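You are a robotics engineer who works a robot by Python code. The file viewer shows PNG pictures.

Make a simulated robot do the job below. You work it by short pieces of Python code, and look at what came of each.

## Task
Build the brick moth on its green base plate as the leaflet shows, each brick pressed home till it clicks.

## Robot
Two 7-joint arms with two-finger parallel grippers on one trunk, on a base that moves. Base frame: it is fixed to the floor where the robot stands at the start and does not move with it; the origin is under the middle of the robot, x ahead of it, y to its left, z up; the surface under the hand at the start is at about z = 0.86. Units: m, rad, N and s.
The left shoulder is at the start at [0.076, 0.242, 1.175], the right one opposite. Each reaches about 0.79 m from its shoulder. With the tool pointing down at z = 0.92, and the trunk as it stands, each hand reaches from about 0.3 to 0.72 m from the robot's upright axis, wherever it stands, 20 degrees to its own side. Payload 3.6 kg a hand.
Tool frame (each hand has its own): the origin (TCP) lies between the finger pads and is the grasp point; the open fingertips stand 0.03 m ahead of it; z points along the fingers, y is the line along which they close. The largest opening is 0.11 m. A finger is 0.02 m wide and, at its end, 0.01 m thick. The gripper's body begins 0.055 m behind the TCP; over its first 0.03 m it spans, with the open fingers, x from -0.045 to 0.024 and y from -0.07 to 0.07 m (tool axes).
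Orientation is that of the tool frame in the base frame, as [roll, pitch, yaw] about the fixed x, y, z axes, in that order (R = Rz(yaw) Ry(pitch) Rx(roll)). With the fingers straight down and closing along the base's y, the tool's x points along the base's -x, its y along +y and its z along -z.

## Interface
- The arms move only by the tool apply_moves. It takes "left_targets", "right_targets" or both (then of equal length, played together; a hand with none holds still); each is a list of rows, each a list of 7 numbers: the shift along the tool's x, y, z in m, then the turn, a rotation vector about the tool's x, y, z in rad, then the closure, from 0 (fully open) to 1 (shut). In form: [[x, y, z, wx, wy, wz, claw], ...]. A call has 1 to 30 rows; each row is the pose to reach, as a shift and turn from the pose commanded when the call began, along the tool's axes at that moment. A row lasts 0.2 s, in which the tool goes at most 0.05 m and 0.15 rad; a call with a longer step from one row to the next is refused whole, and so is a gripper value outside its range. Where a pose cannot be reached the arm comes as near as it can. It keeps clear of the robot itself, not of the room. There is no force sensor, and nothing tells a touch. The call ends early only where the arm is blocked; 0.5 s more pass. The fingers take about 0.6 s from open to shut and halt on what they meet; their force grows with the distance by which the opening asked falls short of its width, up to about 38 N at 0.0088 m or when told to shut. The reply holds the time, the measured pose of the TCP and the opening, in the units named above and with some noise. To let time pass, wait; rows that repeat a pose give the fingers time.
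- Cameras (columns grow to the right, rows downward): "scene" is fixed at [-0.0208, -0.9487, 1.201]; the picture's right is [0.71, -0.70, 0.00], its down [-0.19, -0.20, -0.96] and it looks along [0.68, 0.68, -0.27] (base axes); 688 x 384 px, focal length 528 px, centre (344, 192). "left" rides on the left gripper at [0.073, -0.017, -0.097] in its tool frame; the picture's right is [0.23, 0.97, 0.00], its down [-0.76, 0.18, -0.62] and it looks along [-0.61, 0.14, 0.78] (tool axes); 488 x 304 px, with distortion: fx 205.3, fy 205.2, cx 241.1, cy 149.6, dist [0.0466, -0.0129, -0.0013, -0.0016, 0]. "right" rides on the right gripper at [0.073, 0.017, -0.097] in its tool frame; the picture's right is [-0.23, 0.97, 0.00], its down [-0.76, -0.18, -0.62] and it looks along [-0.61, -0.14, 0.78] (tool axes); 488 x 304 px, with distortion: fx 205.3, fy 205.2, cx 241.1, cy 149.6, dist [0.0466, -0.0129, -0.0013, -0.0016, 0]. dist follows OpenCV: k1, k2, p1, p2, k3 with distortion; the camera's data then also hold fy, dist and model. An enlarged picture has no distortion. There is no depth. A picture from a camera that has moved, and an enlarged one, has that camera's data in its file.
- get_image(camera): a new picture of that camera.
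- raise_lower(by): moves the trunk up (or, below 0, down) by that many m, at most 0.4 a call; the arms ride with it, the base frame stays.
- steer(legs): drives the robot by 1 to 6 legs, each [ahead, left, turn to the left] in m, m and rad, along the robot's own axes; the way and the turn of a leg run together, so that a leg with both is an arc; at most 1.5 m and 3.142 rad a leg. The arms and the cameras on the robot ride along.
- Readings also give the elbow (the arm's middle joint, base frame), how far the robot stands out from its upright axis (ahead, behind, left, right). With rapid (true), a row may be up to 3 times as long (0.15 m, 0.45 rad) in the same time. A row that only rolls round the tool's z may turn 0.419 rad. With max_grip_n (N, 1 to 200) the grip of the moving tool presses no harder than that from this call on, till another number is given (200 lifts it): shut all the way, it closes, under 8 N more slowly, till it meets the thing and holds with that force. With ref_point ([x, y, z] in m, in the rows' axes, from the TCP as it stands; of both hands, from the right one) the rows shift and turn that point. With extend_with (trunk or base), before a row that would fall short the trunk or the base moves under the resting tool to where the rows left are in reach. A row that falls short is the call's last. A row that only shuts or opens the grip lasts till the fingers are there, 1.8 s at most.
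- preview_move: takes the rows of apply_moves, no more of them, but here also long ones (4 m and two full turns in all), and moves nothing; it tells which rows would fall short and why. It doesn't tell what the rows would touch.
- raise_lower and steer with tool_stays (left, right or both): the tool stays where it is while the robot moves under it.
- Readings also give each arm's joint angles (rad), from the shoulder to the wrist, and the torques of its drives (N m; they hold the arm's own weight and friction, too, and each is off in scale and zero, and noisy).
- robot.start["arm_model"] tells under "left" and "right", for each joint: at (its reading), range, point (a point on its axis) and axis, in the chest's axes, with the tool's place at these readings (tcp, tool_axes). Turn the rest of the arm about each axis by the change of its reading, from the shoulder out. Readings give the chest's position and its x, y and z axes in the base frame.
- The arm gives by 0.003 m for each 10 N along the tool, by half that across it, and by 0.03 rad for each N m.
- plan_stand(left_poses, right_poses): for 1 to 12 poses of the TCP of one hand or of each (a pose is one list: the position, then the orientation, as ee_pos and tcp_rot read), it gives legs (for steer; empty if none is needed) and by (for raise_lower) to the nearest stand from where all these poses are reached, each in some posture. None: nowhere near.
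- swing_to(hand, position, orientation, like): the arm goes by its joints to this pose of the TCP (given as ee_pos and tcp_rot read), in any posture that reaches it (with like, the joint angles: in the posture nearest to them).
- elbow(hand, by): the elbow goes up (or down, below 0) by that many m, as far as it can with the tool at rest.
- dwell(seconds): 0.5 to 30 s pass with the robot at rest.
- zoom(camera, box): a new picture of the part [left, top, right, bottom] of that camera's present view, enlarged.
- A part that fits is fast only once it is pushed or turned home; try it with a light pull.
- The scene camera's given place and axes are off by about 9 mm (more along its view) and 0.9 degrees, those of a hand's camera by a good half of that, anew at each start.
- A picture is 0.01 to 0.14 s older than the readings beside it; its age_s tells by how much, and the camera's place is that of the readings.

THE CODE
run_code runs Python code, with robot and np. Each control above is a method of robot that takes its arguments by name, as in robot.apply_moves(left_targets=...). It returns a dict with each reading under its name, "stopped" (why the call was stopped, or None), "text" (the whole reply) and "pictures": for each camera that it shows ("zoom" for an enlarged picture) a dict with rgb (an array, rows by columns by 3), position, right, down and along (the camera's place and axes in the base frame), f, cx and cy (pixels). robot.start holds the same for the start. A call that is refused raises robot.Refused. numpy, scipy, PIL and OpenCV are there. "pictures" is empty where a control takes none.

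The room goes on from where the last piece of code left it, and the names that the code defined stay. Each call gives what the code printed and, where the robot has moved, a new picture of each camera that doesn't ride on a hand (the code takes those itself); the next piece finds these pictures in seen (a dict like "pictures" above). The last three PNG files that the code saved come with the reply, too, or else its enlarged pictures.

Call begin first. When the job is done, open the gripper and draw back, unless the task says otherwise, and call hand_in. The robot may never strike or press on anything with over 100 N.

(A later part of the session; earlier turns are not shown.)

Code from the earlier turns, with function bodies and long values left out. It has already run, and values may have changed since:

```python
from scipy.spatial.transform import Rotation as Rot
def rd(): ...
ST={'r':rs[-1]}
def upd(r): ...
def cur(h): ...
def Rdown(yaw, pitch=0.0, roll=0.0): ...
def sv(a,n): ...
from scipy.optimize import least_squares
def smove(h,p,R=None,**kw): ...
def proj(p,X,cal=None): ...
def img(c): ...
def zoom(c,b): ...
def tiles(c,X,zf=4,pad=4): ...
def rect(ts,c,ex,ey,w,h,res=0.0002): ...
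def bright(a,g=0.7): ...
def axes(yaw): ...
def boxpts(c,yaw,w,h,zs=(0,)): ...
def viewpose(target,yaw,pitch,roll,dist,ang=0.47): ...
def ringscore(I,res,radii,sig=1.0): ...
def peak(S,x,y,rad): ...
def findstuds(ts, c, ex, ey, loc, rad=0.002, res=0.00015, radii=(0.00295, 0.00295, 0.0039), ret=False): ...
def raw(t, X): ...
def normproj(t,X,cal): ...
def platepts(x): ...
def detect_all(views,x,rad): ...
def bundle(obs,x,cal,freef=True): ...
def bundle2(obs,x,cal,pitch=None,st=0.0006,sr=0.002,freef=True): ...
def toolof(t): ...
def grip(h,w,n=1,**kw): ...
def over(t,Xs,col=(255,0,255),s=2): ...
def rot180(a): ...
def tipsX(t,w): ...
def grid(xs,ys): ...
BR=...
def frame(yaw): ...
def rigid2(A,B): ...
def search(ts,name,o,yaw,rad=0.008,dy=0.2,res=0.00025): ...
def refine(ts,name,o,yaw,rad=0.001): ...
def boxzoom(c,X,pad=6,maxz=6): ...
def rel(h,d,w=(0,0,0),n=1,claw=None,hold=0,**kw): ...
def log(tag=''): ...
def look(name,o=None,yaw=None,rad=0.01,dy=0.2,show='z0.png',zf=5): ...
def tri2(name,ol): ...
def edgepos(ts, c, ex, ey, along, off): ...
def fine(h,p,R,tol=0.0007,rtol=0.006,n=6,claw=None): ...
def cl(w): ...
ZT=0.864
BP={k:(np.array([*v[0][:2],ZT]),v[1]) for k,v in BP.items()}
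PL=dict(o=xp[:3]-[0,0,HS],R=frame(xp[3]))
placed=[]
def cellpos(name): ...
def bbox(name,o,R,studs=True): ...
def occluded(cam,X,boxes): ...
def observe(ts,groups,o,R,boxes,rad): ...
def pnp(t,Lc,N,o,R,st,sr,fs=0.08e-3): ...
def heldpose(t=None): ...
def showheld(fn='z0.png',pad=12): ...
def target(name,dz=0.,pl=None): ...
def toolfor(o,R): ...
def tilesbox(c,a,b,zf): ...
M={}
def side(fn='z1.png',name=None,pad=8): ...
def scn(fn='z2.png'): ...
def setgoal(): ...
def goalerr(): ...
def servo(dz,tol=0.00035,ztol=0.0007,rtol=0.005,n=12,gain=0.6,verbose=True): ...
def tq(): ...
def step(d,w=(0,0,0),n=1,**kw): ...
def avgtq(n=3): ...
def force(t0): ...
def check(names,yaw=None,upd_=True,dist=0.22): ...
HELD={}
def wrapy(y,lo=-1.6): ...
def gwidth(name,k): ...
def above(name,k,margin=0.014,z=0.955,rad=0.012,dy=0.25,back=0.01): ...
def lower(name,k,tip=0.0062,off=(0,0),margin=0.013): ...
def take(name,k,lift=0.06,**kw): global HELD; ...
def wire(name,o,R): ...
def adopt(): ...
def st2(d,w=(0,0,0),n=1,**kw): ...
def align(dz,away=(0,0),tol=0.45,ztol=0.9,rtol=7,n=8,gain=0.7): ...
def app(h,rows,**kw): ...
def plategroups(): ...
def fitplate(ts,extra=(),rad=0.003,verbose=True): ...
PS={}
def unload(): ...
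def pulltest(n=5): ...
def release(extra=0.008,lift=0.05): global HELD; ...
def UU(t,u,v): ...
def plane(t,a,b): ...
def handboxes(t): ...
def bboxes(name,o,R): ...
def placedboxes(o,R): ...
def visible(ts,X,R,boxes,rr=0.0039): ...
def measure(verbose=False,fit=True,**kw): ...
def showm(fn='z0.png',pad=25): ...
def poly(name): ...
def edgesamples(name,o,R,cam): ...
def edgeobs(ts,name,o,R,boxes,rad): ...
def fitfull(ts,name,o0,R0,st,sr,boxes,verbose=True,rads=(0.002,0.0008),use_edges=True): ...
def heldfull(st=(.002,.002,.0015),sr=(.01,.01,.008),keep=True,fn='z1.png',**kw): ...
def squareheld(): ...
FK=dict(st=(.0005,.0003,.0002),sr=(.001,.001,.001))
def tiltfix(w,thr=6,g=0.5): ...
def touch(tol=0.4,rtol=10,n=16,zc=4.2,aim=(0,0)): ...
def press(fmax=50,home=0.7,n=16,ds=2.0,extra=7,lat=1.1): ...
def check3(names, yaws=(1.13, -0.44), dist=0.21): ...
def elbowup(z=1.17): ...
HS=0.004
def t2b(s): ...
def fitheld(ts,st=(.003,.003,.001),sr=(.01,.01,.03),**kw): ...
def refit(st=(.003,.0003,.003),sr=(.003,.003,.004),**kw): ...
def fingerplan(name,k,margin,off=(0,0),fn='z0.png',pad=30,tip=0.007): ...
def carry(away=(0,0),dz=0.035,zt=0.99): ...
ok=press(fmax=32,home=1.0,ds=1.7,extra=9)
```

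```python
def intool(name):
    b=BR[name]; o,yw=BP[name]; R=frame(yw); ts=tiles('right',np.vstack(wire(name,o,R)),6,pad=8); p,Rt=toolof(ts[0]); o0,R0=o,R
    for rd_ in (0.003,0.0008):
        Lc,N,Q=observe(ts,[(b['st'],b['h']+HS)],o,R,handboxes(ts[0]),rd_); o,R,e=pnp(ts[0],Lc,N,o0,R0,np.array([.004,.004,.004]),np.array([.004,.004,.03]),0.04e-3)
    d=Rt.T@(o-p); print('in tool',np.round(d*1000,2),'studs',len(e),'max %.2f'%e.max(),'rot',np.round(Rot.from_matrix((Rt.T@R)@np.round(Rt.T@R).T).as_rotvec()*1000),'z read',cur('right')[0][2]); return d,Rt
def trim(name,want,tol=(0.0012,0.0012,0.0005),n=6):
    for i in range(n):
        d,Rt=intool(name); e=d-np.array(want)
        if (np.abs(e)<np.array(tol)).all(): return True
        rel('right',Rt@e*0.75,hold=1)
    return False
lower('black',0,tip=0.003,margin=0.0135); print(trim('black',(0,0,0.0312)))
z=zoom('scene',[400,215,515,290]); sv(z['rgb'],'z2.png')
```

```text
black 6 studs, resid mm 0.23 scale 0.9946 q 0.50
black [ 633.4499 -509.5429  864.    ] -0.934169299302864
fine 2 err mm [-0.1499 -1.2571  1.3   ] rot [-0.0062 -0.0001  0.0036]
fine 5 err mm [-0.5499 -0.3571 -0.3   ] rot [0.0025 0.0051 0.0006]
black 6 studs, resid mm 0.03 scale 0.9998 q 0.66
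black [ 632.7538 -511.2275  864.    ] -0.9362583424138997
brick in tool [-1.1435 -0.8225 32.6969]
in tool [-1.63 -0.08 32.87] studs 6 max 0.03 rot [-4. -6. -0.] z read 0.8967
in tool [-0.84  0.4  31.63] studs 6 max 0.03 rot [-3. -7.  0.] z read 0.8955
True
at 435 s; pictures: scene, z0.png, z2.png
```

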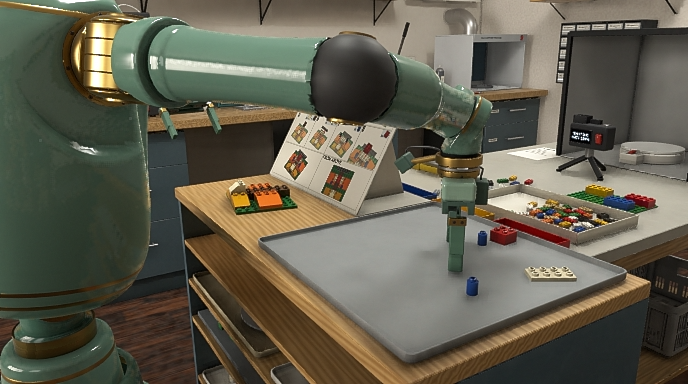

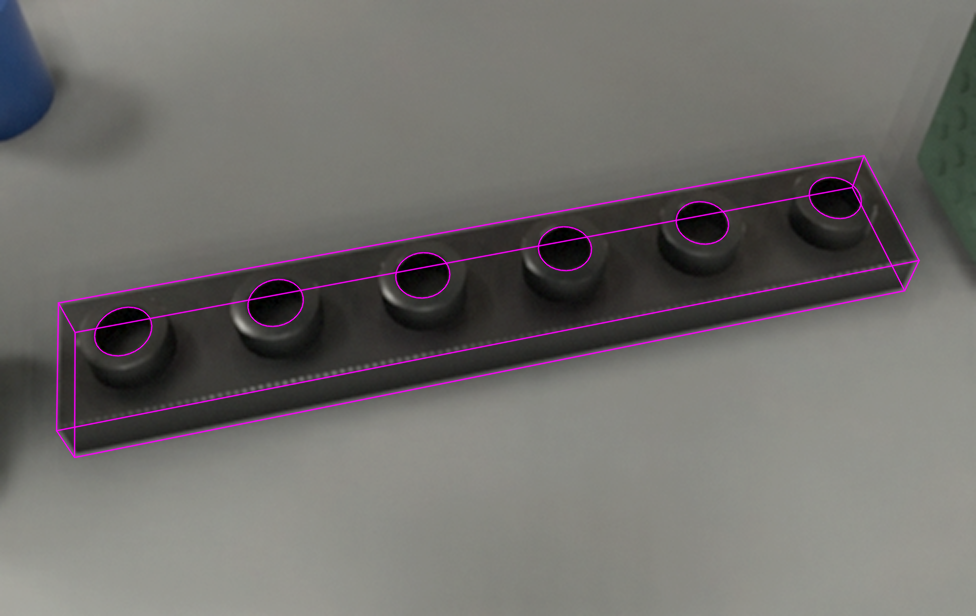

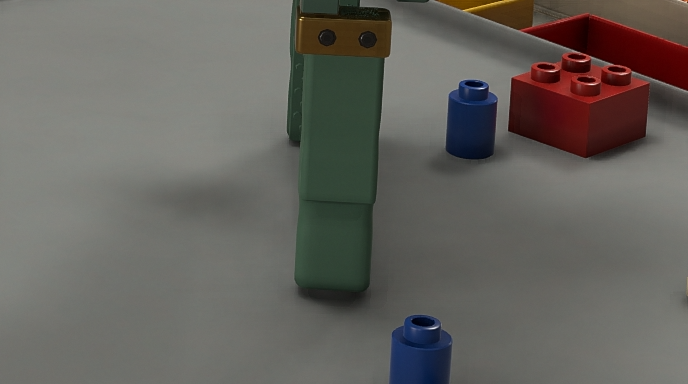

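```python
take('black',0); refit(sr=(.03,.003,.01)); showheld('z1.png')
L_=img('left'); uv=proj(L_,heldpose()[0])[0]; print(uv)
z=zoom('scene',[400,175,515,250]); sv(z['rgb'],'z2.png')
```

```text
width 0.0949
width 0.0949
 held: 6 studs, med 0.03 max 0.04 change [ 0.1277  0.0513 -0.1179] [-0.004  -2.6223 -0.7165] in tool [-0.5495 -0.1274 31.6182]
 refit 6 max 0.04 [-0.5685 -0.133  31.6429] [ 2.0315 -4.9942  1.9741]
 refit 6 max 0.04 [-0.5646 -0.1322 31.6393] [ 1.8732 -4.9943  1.7867]
[226.4284 160.1642]
at 439 s; pictures: scene, z1.png, z2.png
```

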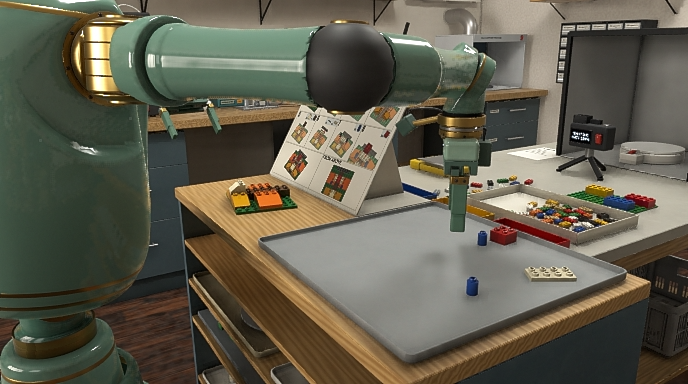

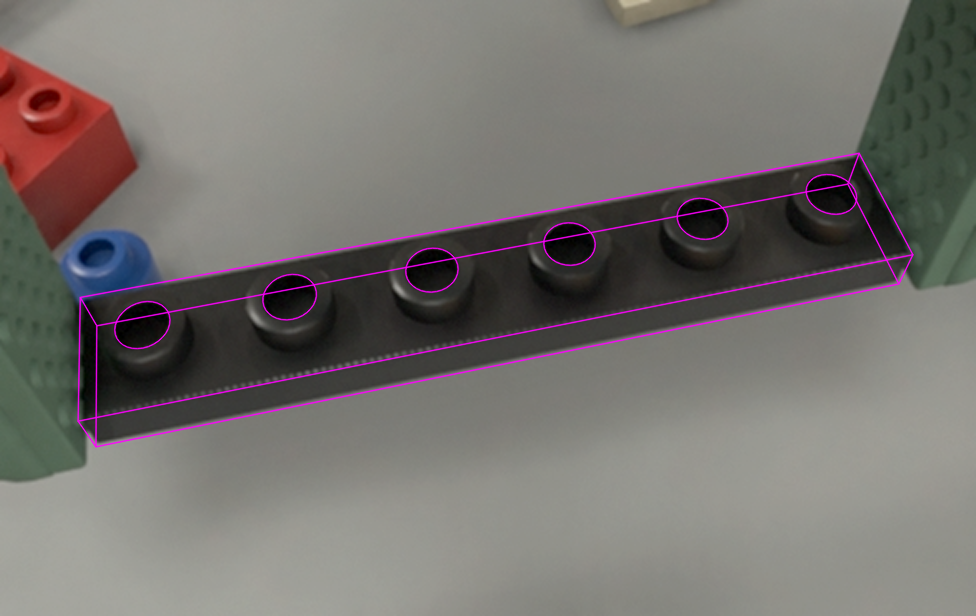

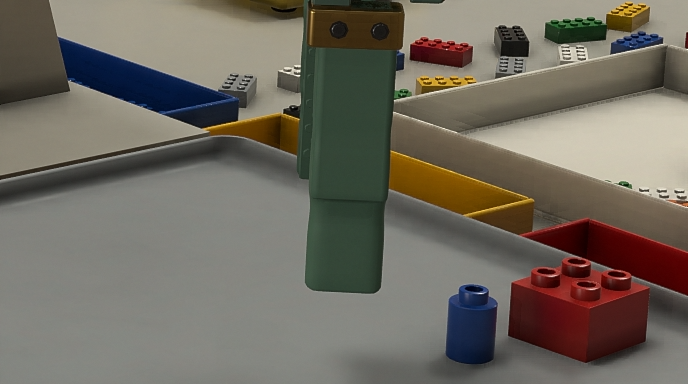

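```python
carry((0,0),dz=0.025); align(9,(0,0),tol=1.0,ztol=1.8); print(align(6,(0,0),tol=0.6,ztol=1.2)); ok=touch(zc=4.3); showm(pad=12); side(); scn()
```

```text
held: 6 studs, med 0.03 max 0.04 change [-0.0408  0.0344  0.0242] [-0.0014 -0.2886  0.4224] in tool [-0.6009 -0.0918 31.6168]
 plate: 23 studs, med 0.06, n>0.3: 2 shift [ 1.7556 -0.2252 -0.4594] rot [ 7.5647 -2.0002  0.9738]
OFF [ 0.16 -0.2  23.93] mrad [-9. -2. -0.] n 23 z 941.3 held [-0.6  -0.09 31.62] pl [ 1.8 -0.2 -0.5]
[0.562, -0.3222, 1.1548] [1.677, 0.304, -1.641, 1.611, 2.086, -1.798, 2.323]
d [ -0.1   0.1 -14.9] OFF [-0.77 -0.15  9.75] mrad [-7.  5.  0.] n 22 z 926.6 held [-0.59 -0.08 31.6 ] pl [ 0.4  0.6 -0.1]
d [ 0.5  0.1 -3.8] OFF [ 0.11 -0.33  6.45] mrad [1. 1. 0.] n 17 z 923.9 held [-0.59 -0.09 31.6 ] pl [-1.7  0.6 -1.2]
True
d [-0.1  0.2 -2. ] OFF [ 0.6  -0.09  4.68] mrad [2. 1. 0.] n 17 z 922.8 held [-0.58 -0.09 31.59] pl [ 0.6  1.5 -0.4]
d [-0.4  0.1 -1.4] OFF [-0.02  0.03  3.41] mrad [ 3.  1. -0.] n 17 z 919.6 held [-0.58 -0.09 31.57] pl [ 0.4 -2.6 -0.6]
touch ok, F [ 0.4  0.2 -1.8]
at 449 s; pictures: scene, z0.png, z1.png, z2.png
```

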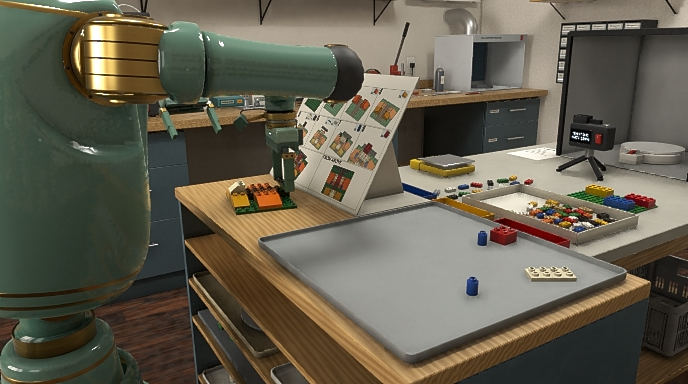

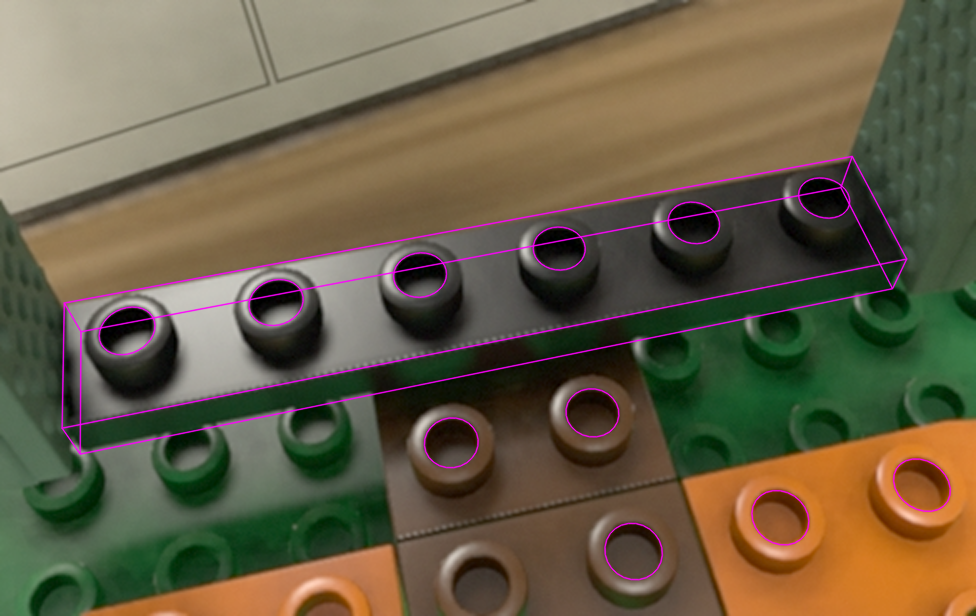

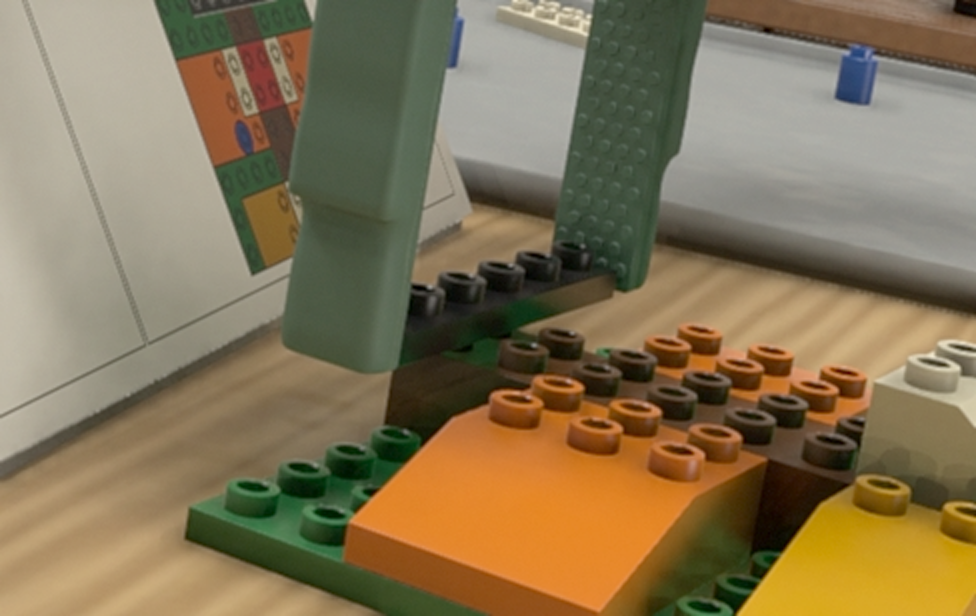

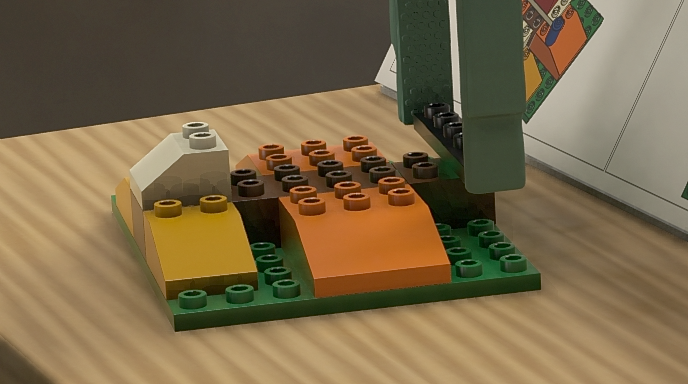

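```python
ok=press(fmax=22,home=1.0,ds=1.5,extra=8); print(ok); side(); scn()
def repress(d=6):
    for i in range(2): st2([0,0,-d/2]); print('      F',np.round(force(PS['T0']),1))
    st2([0,0,d-0.5],n=2); print('      F',np.round(force(PS['T0']),1))
if ok:
    unload(); ok=pulltest()
    if ok: repress(6)
```

```text
d [ 0.   0.  -1.5] OFF [0.03 0.05 3.1 ] mrad [3. 4. 1.] n 17 z 919.3 held [-0.58 -0.08 31.58] pl [ 0.   0.  -0.6]
      F [ 1.6 -0.4 -2.6]
d [ 0.   0.  -1.5] OFF [0.02 0.01 1.9 ] mrad [6. 4. 0.] n 16 z 918.4 held [-0.57 -0.08 31.58] pl [-0.2 -0.2 -1.7]
      F [ 0.9 -1.7 -4.7]
d [ 0.   0.  -1.5] OFF [0.02 0.02 0.23] mrad [6. 3. 0.] n 16 z 916.7 held [-0.58 -0.09 31.59] pl [ 0.2  0.1 -1.3]
      F [-0.1 -1.5 -5.4]
d [ 0.   0.  -1.5] OFF [0.03 0.08 0.02] mrad [3. 1. 0.] n 16 z 916.7 held [-0.58 -0.1  31.59] pl [-0.3 -0.7 -1.7]
      F [-1.   0.2 -5.6]
d [ 0.   0.  -1.5] OFF [0.02 0.08 0.01] mrad [3. 1. 1.] n 16 z 916.7 held [-0.57 -0.1  31.59] pl [-0.   0.  -1.7]
      F [ -1.4  -0.1 -10.4]
d [ 0.   0.  -1.5] OFF [0.02 0.09 0.  ] mrad [3. 1. 0.] n 16 z 916.6 held [-0.58 -0.1  31.58] pl [-0.   0.  -1.8]
      F [ -2.3   0.  -15.1]
True
d [0.  0.  3.5] OFF [ 0.02  0.08 -0.  ] mrad [2. 1. 1.] n 16 z 916.7 held [-0.57 -0.1  31.58] pl [-0.  -0.  -1.7]
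      F [-1.3  0.3 -5.6]
d [0.  0.  1.7] OFF [ 0.02  0.09 -0.  ] mrad [2. 1. 0.] n 16 z 916.7 held [-0.58 -0.09 31.59] pl [-0.   0.1 -1.7]
      rise 0.0 F [-1.3  0.6 -4. ]
d [0.  0.  1.7] OFF [0.02 0.08 0.02] mrad [1. 1. 0.] n 16 z 918.2 held [-0.58 -0.09 31.58] pl [-0.2  0.4 -1.6]
      rise 1.5 F [-0.2  0.1  1.1]
d [0.  0.  1.7] OFF [0.04 0.06 0.07] mrad [-17.   1.   0.] n 16 z 920.2 held [-0.59 -0.09 31.57] pl [-0.2 -0.2  1.6]
      rise 3.5 F [0.4 0.1 1.2]
d [ 0.   0.  -4.7] OFF [ 0.04  0.1  -0.  ] mrad [2. 2. 0.] n 16 z 916.2 held [-0.58 -0.1  31.58] pl [1.6 0.  1.5]
      rise -0.5 F [ 0.7 -0.9 -3.8]
d [ 0.  0. -3.] OFF [ 0.03  0.12 -0.01] mrad [2. 2. 0.] n 16 z 916.1 held [-0.58 -0.09 31.58] pl [-0.1  0.   1.4]
      F [ -3.1   0.9 -11. ]
d [ 0.  0. -3.] OFF [ 0.02  0.11 -0.01] mrad [3. 2. 0.] n 16 z 916.1 held [-0.58 -0.09 31.58] pl [-0.   0.   1.4]
      F [ -1.3  -0.7 -16.1]
d [0.  0.  5.5] OFF [ 0.02  0.1  -0.01] mrad [1. 2. 0.] n 16 z 916.1 held [-0.58 -0.09 31.58] pl [ 0.  -0.   1.4]
      F [-1.1  0.1 -6.1]
at 456 s; pictures: scene, z1.png, z2.png
```

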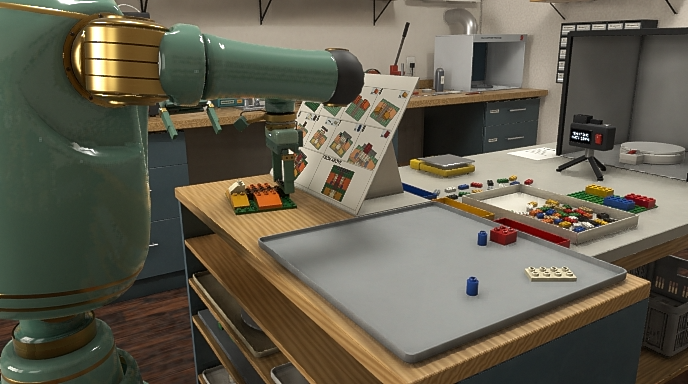

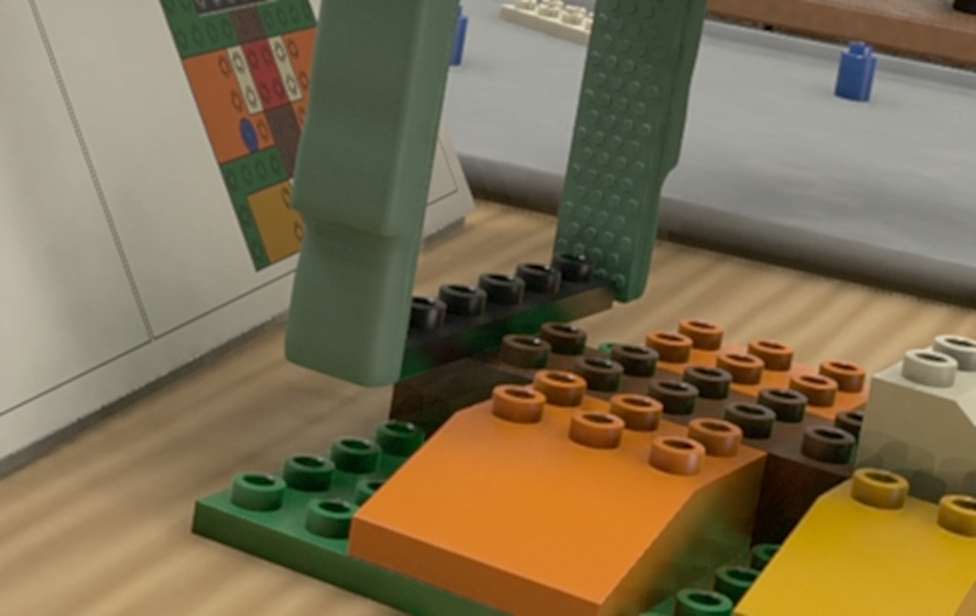

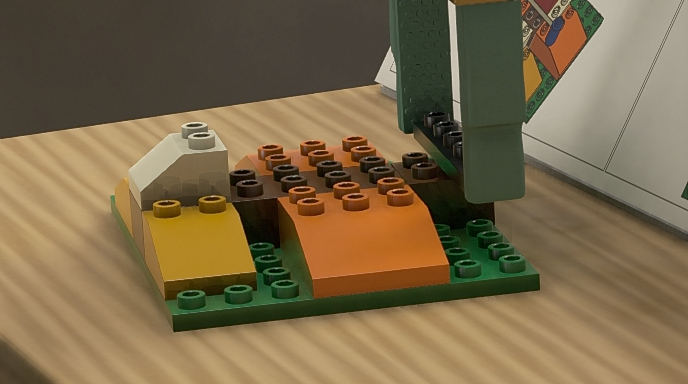

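```python
st2([0,0,1.5]); release(0.013); ts=check3(placed); side('z1.png','black'); scn()
smove('right',[0.57,-0.3,1.0],Rdown(0.2),quiet=True); elbowup()
BP['cplate']=(np.array([0.668,-0.654,ZT]),-0.83+np.pi/2)
above('cplate',0,z=0.96); print(ST['r']['right_elbow'],ST['r']['right_joint angles'],ST['r']['right_gripper_width'])
fingerplan('cplate',0,0.013,fn='z0.png',pad=40,tip=0.003)
```

```text
d [0.  0.  1.5] OFF [ 0.02  0.11 -0.02] mrad [1. 2. 0.] n 16 z 916.1 held [-0.58 -0.09 31.58] pl [-0.2  0.1  1.4]
width 0.1089
  brown6  [8, 6] offset mm [-0.04  0.05  0.14] resid 0.04
  or1     [6, 6] offset mm [ 0.01 -0.01  0.23] resid 0.04
  or2     [6, 6] offset mm [-0.03 -0.03  0.23] resid 0.05
  yel2    [2] offset mm [ 0.03 -0.27  1.03] resid 0.02
  yel1    [2, 2] offset mm [0.09 0.08 0.37] resid 0.03
  cslope  [2, 2] offset mm [-0.04  0.04  0.35] resid 0.05
  brown2  [2, 2] offset mm [-0.01 -0.01  0.12] resid 0.05
  black   [6, 6] offset mm [ 0.02 -0.09  0.26] resid 0.06
plate at [ 0.6033 -0.0223  0.8657] -0.4197865115689501
right at [ 0.5697 -0.3034  0.9982] err mm [-0.3 -3.4 -1.8] rot err [0.0084 0.0017 0.0006] w 0.1049 t 469.1
right at [ 0.661  -0.6584  0.9808] err mm [0.3793 2.3488 5.8   ] rot err [-0.0012 -0.0011 -0.0032] w 0.0941 t 472.0
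cplate 8 studs, resid mm 0.03 scale 0.9996 q 0.47
cplate [ 666.0002 -653.3892  864.    ] 0.7922453074471733
[0.3943, -0.5442, 1.1522] [1.471, 1.22, -1.251, 0.89, 2.068, -1.915, -0.429] 0.0941
at 473 s; pictures: scene, z1.png, z2.png, z0.png
```

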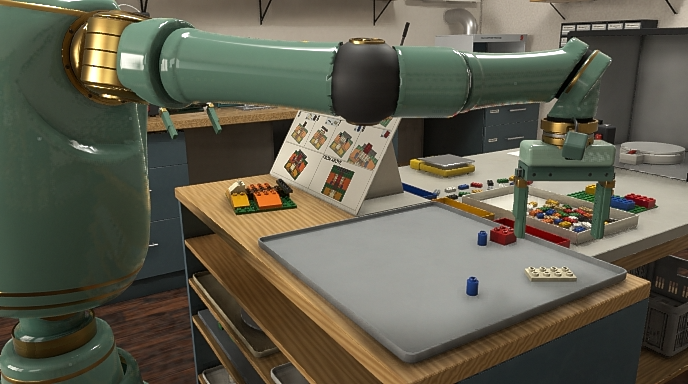

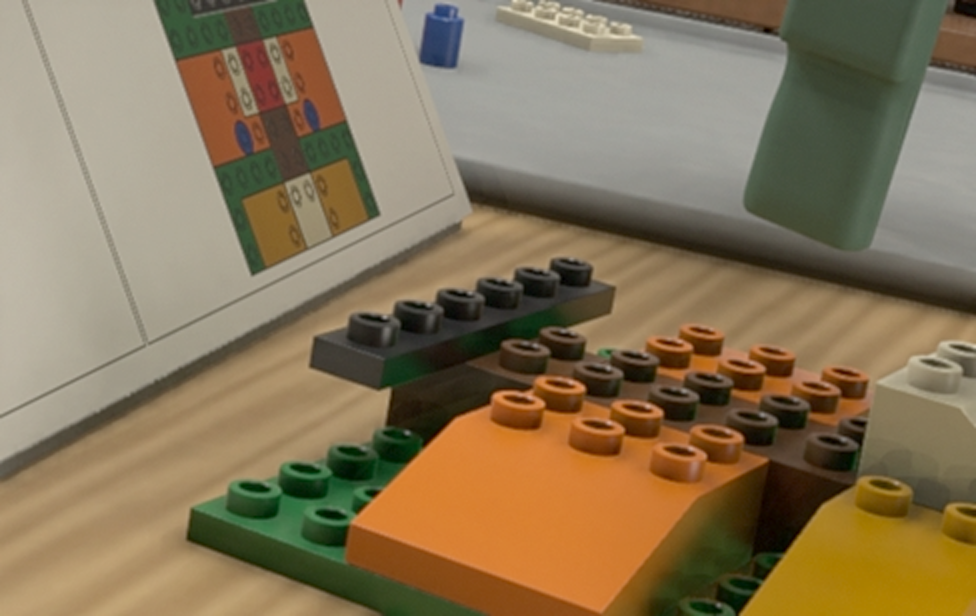

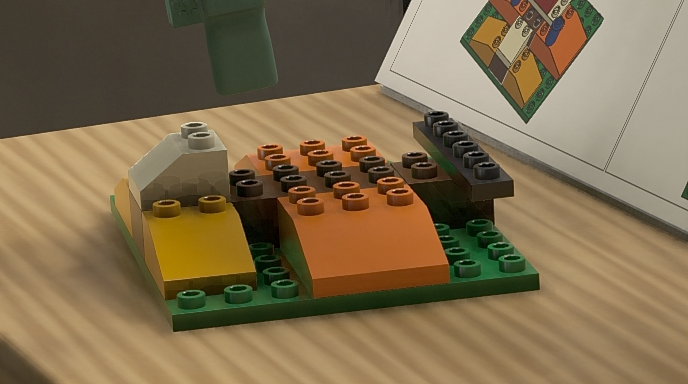

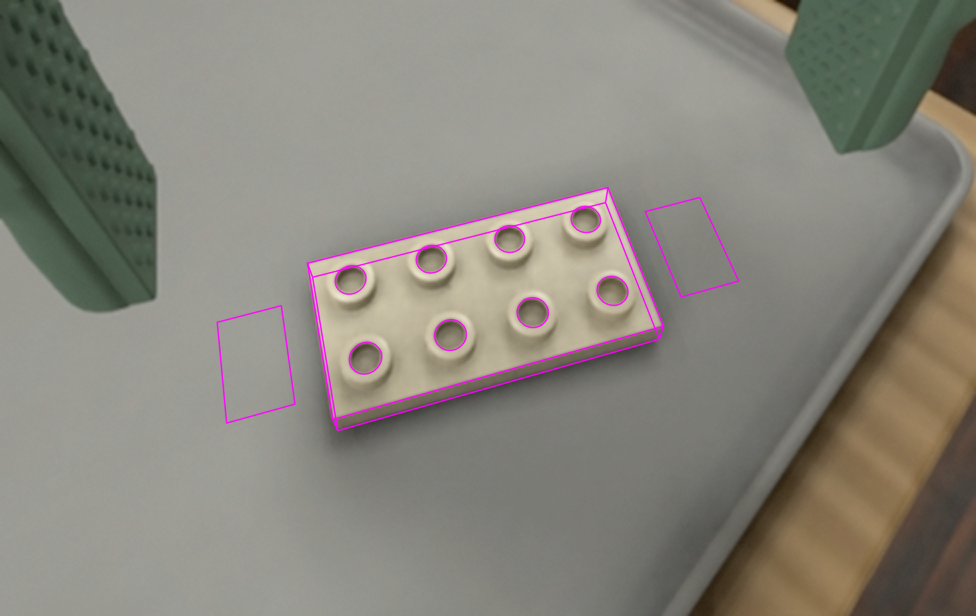

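```python
lower('cplate',0,tip=0.004,margin=0.012); print(trim('cplate',(0,0,0.0339),tol=(0.0012,0.001,0.00035),n=10))
```

```text
cplate 8 studs, resid mm 0.07 scale 0.9983 q 0.50
cplate [ 665.4467 -653.2543  864.    ] 0.7912908067262713
fine 0 err mm [ 0.8533 -0.4457 -0.7   ] rot [-0.0046 -0.0019  0.0073]
fine 5 err mm [-0.9467 -0.4457  0.1   ] rot [ 0.004  -0.0003 -0.0017]
cplate 8 studs, resid mm 0.06 scale 0.9991 q 0.46
cplate [ 664.8517 -653.1069  864.    ] 0.7920861720041377
brick in tool [-0.5665  0.0795 34.1022]
in tool [-2.   -0.41 33.91] studs 8 max 0.04 rot [ 5.  3. -0.] z read 0.8981
in tool [-0.9   0.18 34.62] studs 8 max 0.04 rot [ 6.  2. -0.] z read 0.8985
in tool [ 0.68 -0.09 33.89] studs 8 max 0.05 rot [6. 2. 1.] z read 0.8977
True
at 481 s; pictures: scene, z0.png
```

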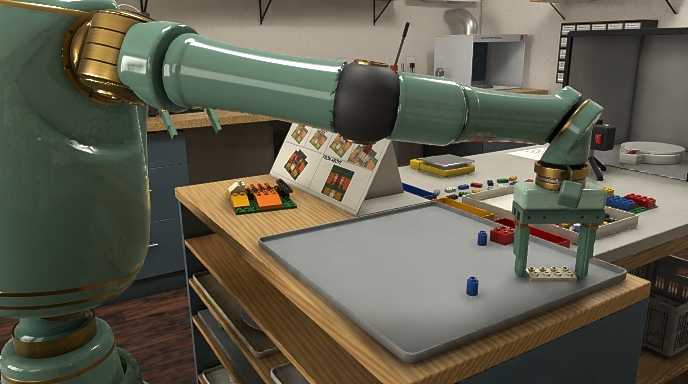

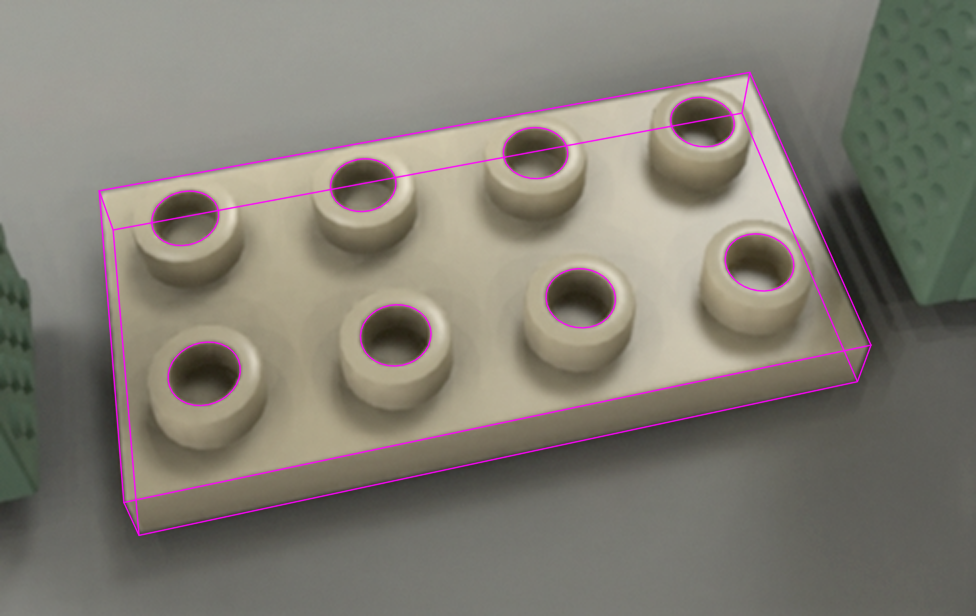

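```python
take('cplate',0,lift=0.012); refit(sr=(.01,.01,.01)); showheld('z1.png')
z=zoom('scene',[495,230,610,300]); sv(z['rgb'],'z2.png')
```

```text
width 0.0626
width 0.0626
 held: 8 studs, med 0.04 max 0.06 change [ 0.2032  1.139  -0.0024] [ 3.8846 -4.0964  0.8616] in tool [-0.0109 -0.2032 33.7031]
 refit 8 max 0.05 [-0.0598 -0.2122 33.736 ] [ 7.2363 -3.4278 -0.295 ]
 refit 8 max 0.05 [-0.0662 -0.2144 33.744 ] [ 7.348  -3.5526 -0.1915]
at 485 s; pictures: scene, z1.png, z2.png
```

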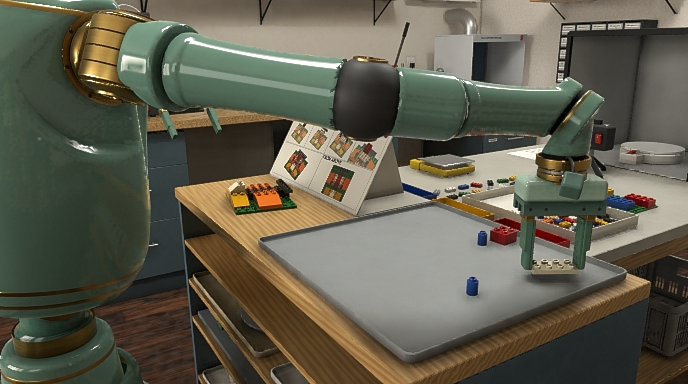

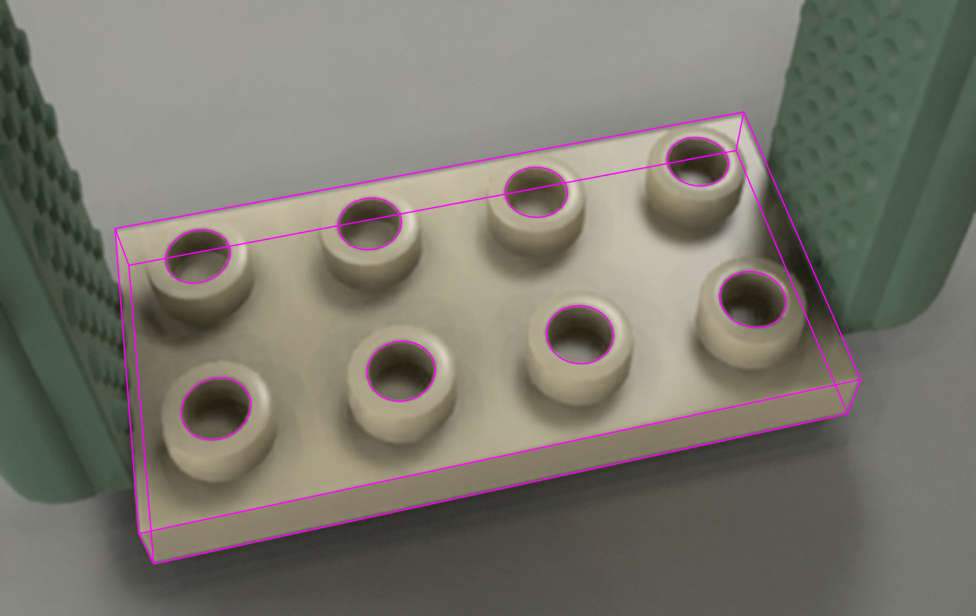

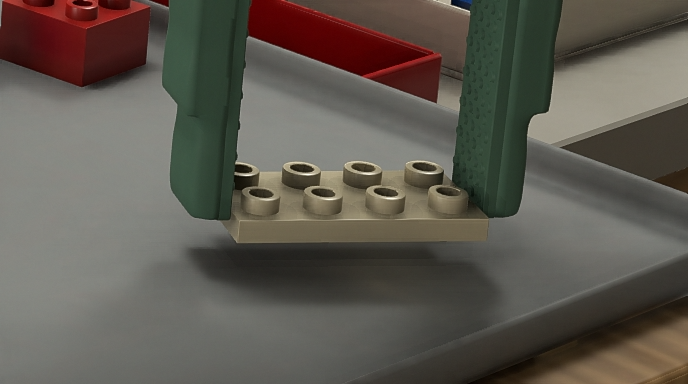

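```python
rel('right',[0,0,0.985-cur('right')[0][2]],n=5)
FK=dict(st=(.0005,.0003,.0005),sr=(.003,.003,.002))
carry((0,0),dz=0.03); align(9,(0,0),tol=1.0,ztol=1.8); print(align(6,(0,0),tol=0.6,ztol=1.2)); ok=touch(zc=4.3); showm(pad=16); side(); scn()
```

```text
right at [ 0.5685 -0.2777  0.9913] err mm [-1.5  2.3  1.3] rot err [-0.0028 -0.0002 -0.0002] w 0.0626 t 488.5
right at [ 0.6195 -0.0293  0.9458] err mm [ 1.5373 -0.4284 -2.8364] rot err [ 0.0027  0.0004 -0.0016] w 0.0626 t 491.4
 held: 8 studs, med 0.03 max 0.04 change [-0.0523  0.1404  0.0326] [-0.9392  0.5222  0.3088] in tool [-0.2032 -0.1607 33.7073]
POOR PLATE FIT 18 0.20207869594528674
 plate: 18 studs, med 0.20, n>0.3: 6 shift [-0.2898  0.1519 -0.1457] rot [-1.8479 25.9903  3.0738]
OFF [-2.18  0.5  28.27] mrad [ -1. -23.  -6.] n 18 z 946.1 held [-0.2  -0.16 33.71] pl [-0.3  0.2 -0.1]
[0.5638, -0.3117, 1.1678] [1.728, 0.283, -1.681, 1.728, 2.091, -1.747, 2.443]
d [  1.5  -0.3 -19.3] OFF [-0.57  0.31  8.71] mrad [-4. 11. -4.] n 16 z 927.1 held [-0.19 -0.16 33.67] pl [ 1.2 -0.7  0.1]
d [ 0.4 -0.2 -2.7] OFF [-0.24  0.73  6.11] mrad [-4. 13.  5.] n 15 z 925.5 held [-0.17 -0.14 33.67] pl [ 0.5  1.  -0.3]
d [ 0.2 -0.5 -0.1] OFF [ 0.17 -0.12  5.31] mrad [-10.   4.   4.] n 17 z 924.7 held [-0.17 -0.14 33.67] pl [-1.  -0.3 -0.2]
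True
d [-0.1  0.1 -2. ] OFF [ 0.73 -0.04  4.35] mrad [-3.  3. -4.] n 17 z 923.8 held [-0.15 -0.13 33.63] pl [0.9 0.4 1.5]
d [-0.4  0.  -1. ] OFF [0.04 0.21 3.48] mrad [-2.  3.  0.] n 17 z 922.8 held [-0.14 -0.14 33.63] pl [-0.4 -1.   0.6]
touch ok, F [ 0.1 -0.5 -4.2]
at 497 s; pictures: scene, z0.png, z1.png, z2.png
```

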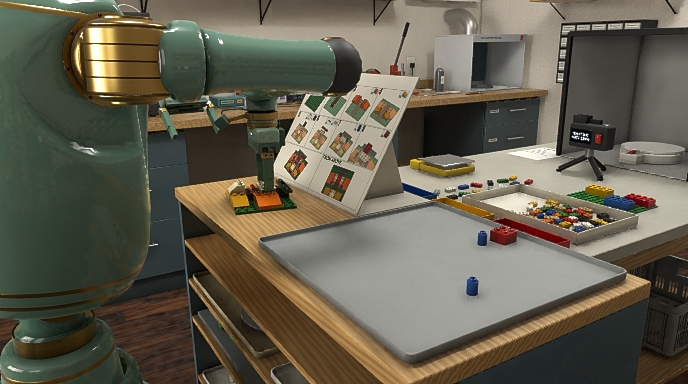

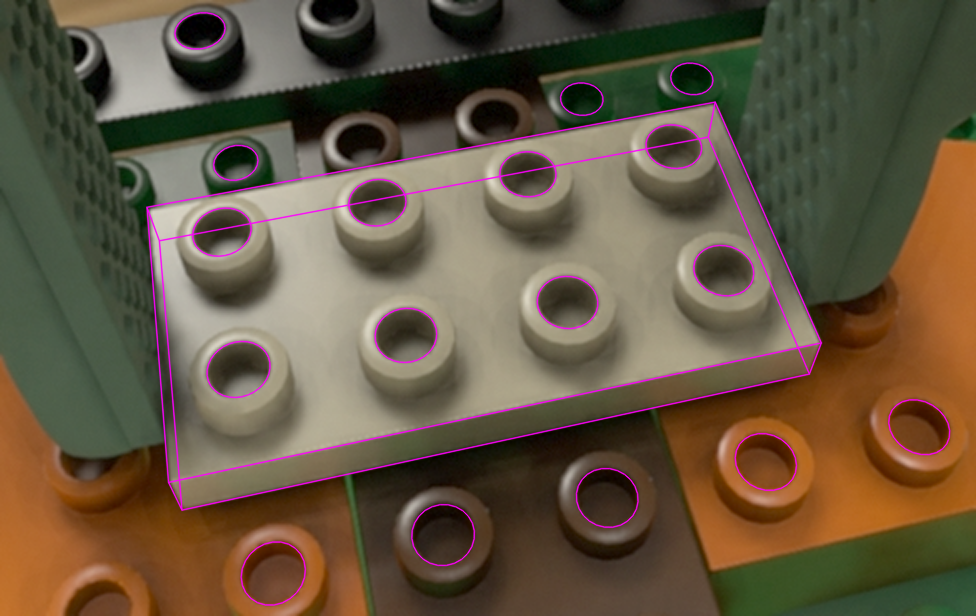

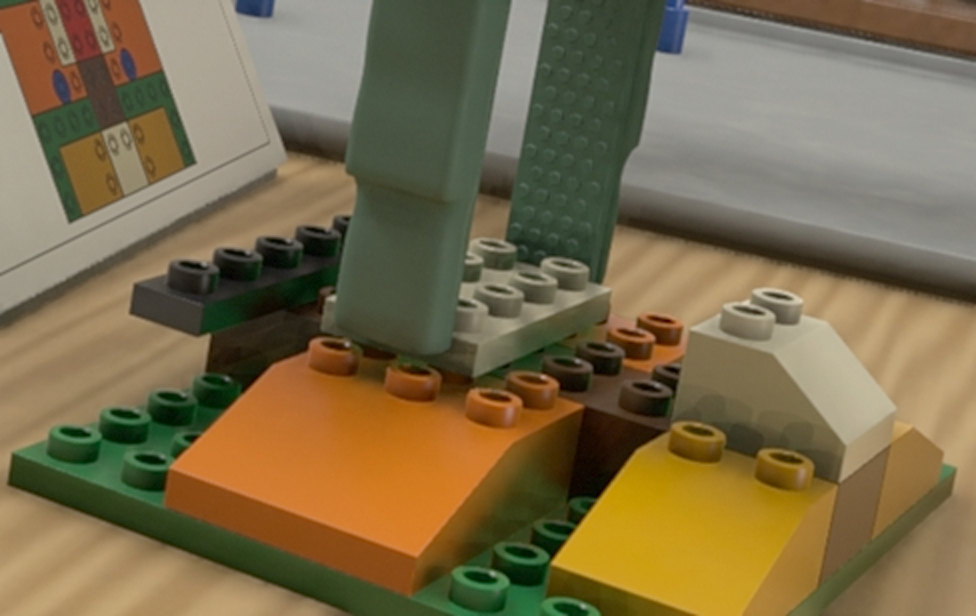

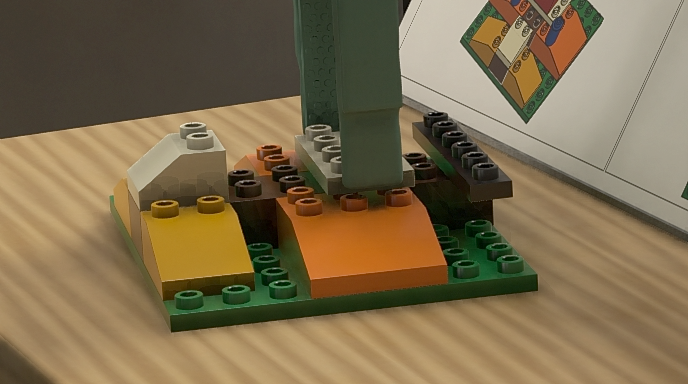

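```python
ok=press(fmax=38,home=0.9,ds=2.0,extra=8); print(ok); showm(pad=16); side(); scn()
```

```text
d [ 0.  0. -2.] OFF [0.02 0.21 3.45] mrad [-3.  2.  0.] n 16 z 922.7 held [-0.15 -0.14 33.64] pl [-0.   0.1  0.6]
      F [-1.4 -0.3 -8.5]
d [ 0.  0. -2.] OFF [0.05 0.2  3.34] mrad [-1.  4.  0.] n 16 z 922.6 held [-0.13 -0.14 33.63] pl [ 0.2 -0.2  0.2]
      F [ -1.4  -0.3 -15.4]
d [ 0.  0. -2.] OFF [0.04 0.19 3.21] mrad [-1.  5.  0.] n 16 z 922.5 held [-0.12 -0.14 33.63] pl [-0.   0.   0.1]
      F [ -0.8  -0.6 -15.8]
d [ 0.  0. -2.] OFF [0.02 0.17 3.14] mrad [-0.  6.  1.] n 17 z 922.4 held [-0.11 -0.12 33.58] pl [ 0.4 -0.2 -1. ]
      F [ -0.8  -0.7 -19.5]
d [ 0.  0. -2.] OFF [0.02 0.19 2.88] mrad [2. 7. 1.] n 17 z 922.8 held [-0.14 -0.13 33.6 ] pl [ 0.1  0.  -1. ]
      F [ -1.5   0.2 -23.9]
d [ 0.  0. -2.] OFF [-0.    0.18  0.73] mrad [-0.  1.  1.] n 18 z 919.6 held [-0.13 -0.14 33.64] pl [-0.6 -1.   0. ]
      F [ -4.4   0.3 -25.4]
d [ 0.  0. -2.] OFF [0.01 0.19 0.68] mrad [-1. -1.  1.] n 18 z 919.6 held [-0.13 -0.12 33.63] pl [-0.1 -0.   0.1]
      F [ -2.7  -0.6 -31. ]
d [ 0.  0. -2.] OFF [0.02 0.19 0.66] mrad [-1. -1.  1.] n 18 z 919.5 held [-0.12 -0.12 33.63] pl [ 0.  -0.   0.1]
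      F [ -4.8  -0.2 -31.8]
d [ 0.  0. -2.] OFF [0.02 0.18 0.68] mrad [-1. -1.  1.] n 18 z 919.5 held [-0.12 -0.13 33.63] pl [-0.   0.   0.1]
      F [ -5.9  -0.3 -36.7]
True
at 501 s; pictures: scene, z0.png, z1.png, z2.png
```

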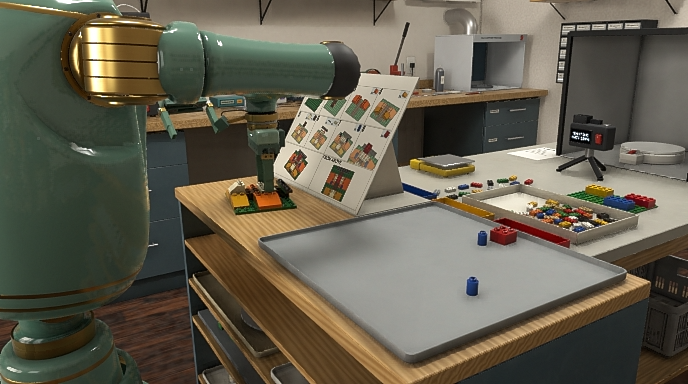

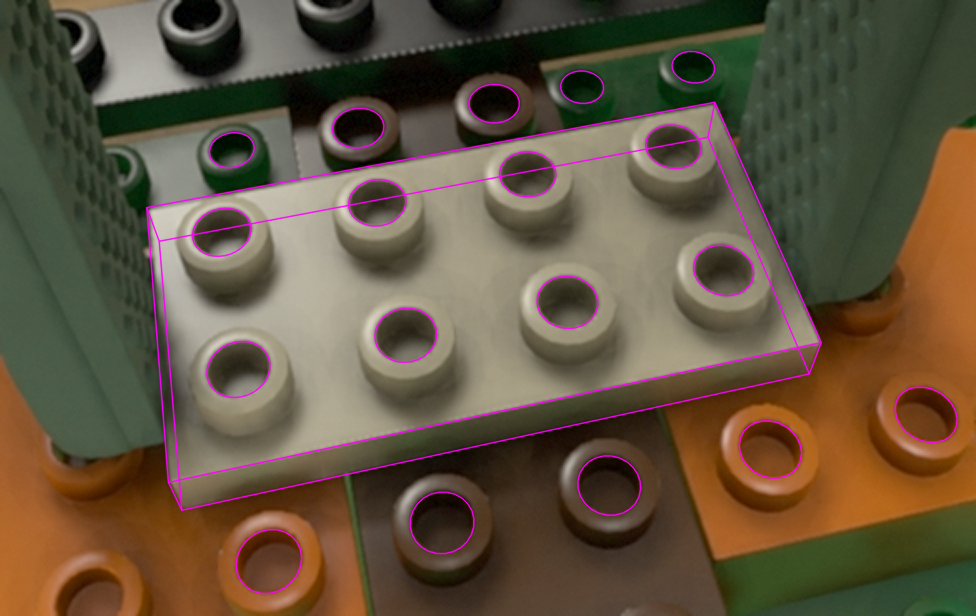

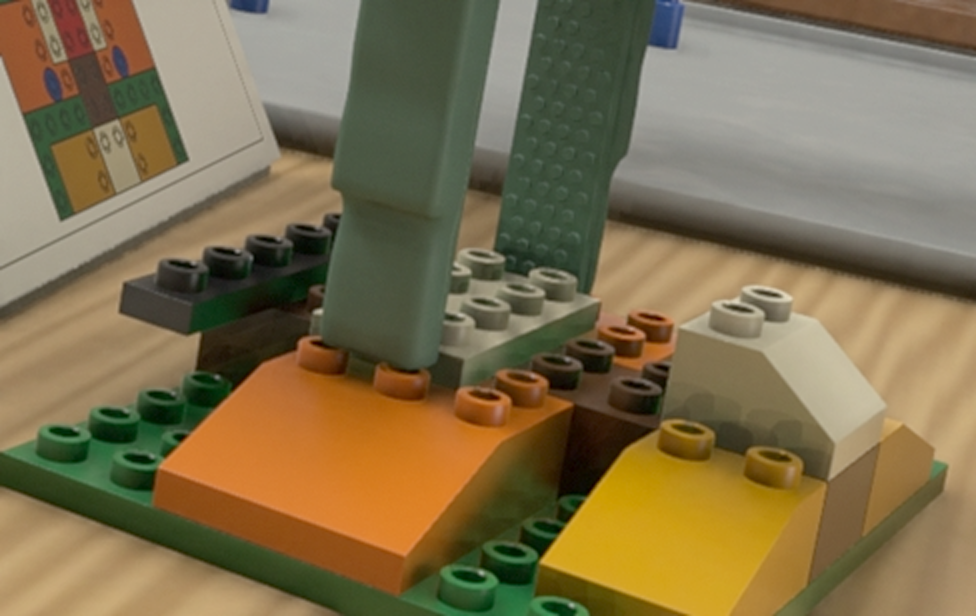

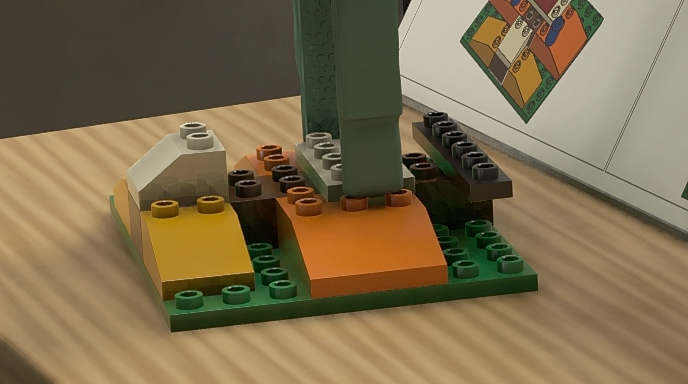

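```python
unload(); st2([0,0,1.5]); release(0.012,lift=0.035); 
def height(name,**kw):
    b=BR[name]; X=PL['o']+np.array([[sx*0.075,sy*0.06,z] for sx in(-1,1) for sy in(-1,1) for z in (0.004,0.03)])@PL['R'].T
    uv=proj(img('right'),X); ts=tilesbox('right',np.maximum(uv.min(0)-3,[110,20]),np.minimum(uv.max(0)+3,[380,196]),3.6)
    placed.remove(name)
    try: o,R=fitplate(ts,bboxes(name,*target(name)),verbose=False)
    finally: placed.append(name)
    M['pl']=(o,R); M['ts']=ts; adopt(); ot=o+R@cellpos(name); Lc,N,Q=observe(ts,[(b['st'],b['h']+HS)],ot,R,handboxes(ts[0])+placedboxes(o,R),0.002)
    s=least_squares(lambda z:((normproj(ts[0],ot+(Lc+[0,0,z[0]/1000])@R.T,None)-N)*200).ravel(),[0.],loss='soft_l1',f_scale=0.1)
    p,Rt=toolof(ts[0]); tip=R.T@(p+Rt[:,2]*0.03-ot)-[0,0,b['h']+HS]
    print(name,'height %.2f'%s.x[0],'(%d studs, %d ref)'%(len(Lc),M['npl']),'tip over studs',np.round(tip*1000,1),'tilt',np.round(R.T@Rt[:,2]*1000)[:2]); M['tip']=tip; M['tilt']=R.T@Rt[:,2]
    return s.x[0]
grip('right',0.0,max_grip_n=10); upd(rd()); height('cplate')
for i in range(3):
    e=M['tip']-[0,0,0.004]
    if np.abs(e).max()<0.001: break
    rel('right',-PL['R']@e*(1 if i==0 else 0.7),n=3 if i==0 else 1,hold=1); height('cplate')
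side('z1.png','cplate'); scn()
```

```text
d [ 0.   0.  12.5] OFF [0.02 0.18 0.68] mrad [-2. -1.  1.] n 18 z 919.6 held [-0.11 -0.12 33.62] pl [-0.   0.1  0.1]
      F [-2.3 -1.  -7.7]
d [0.  0.  1.5] OFF [0.01 0.18 0.69] mrad [-2. -1.  1.] n 18 z 919.6 held [-0.12 -0.12 33.63] pl [-0.1 -0.1  0.1]
width 0.0766
width 0.0004
cplate height 1.06 (6 studs, 25 ref) tip over studs [-0.8 -0.3 25.8] tilt [-6. -4.]
cplate height 0.94 (3 studs, 23 ref) tip over studs [-0.  -0.   3.7] tilt [-6. -3.]
at 512 s; pictures: scene, z1.png, z2.png
```

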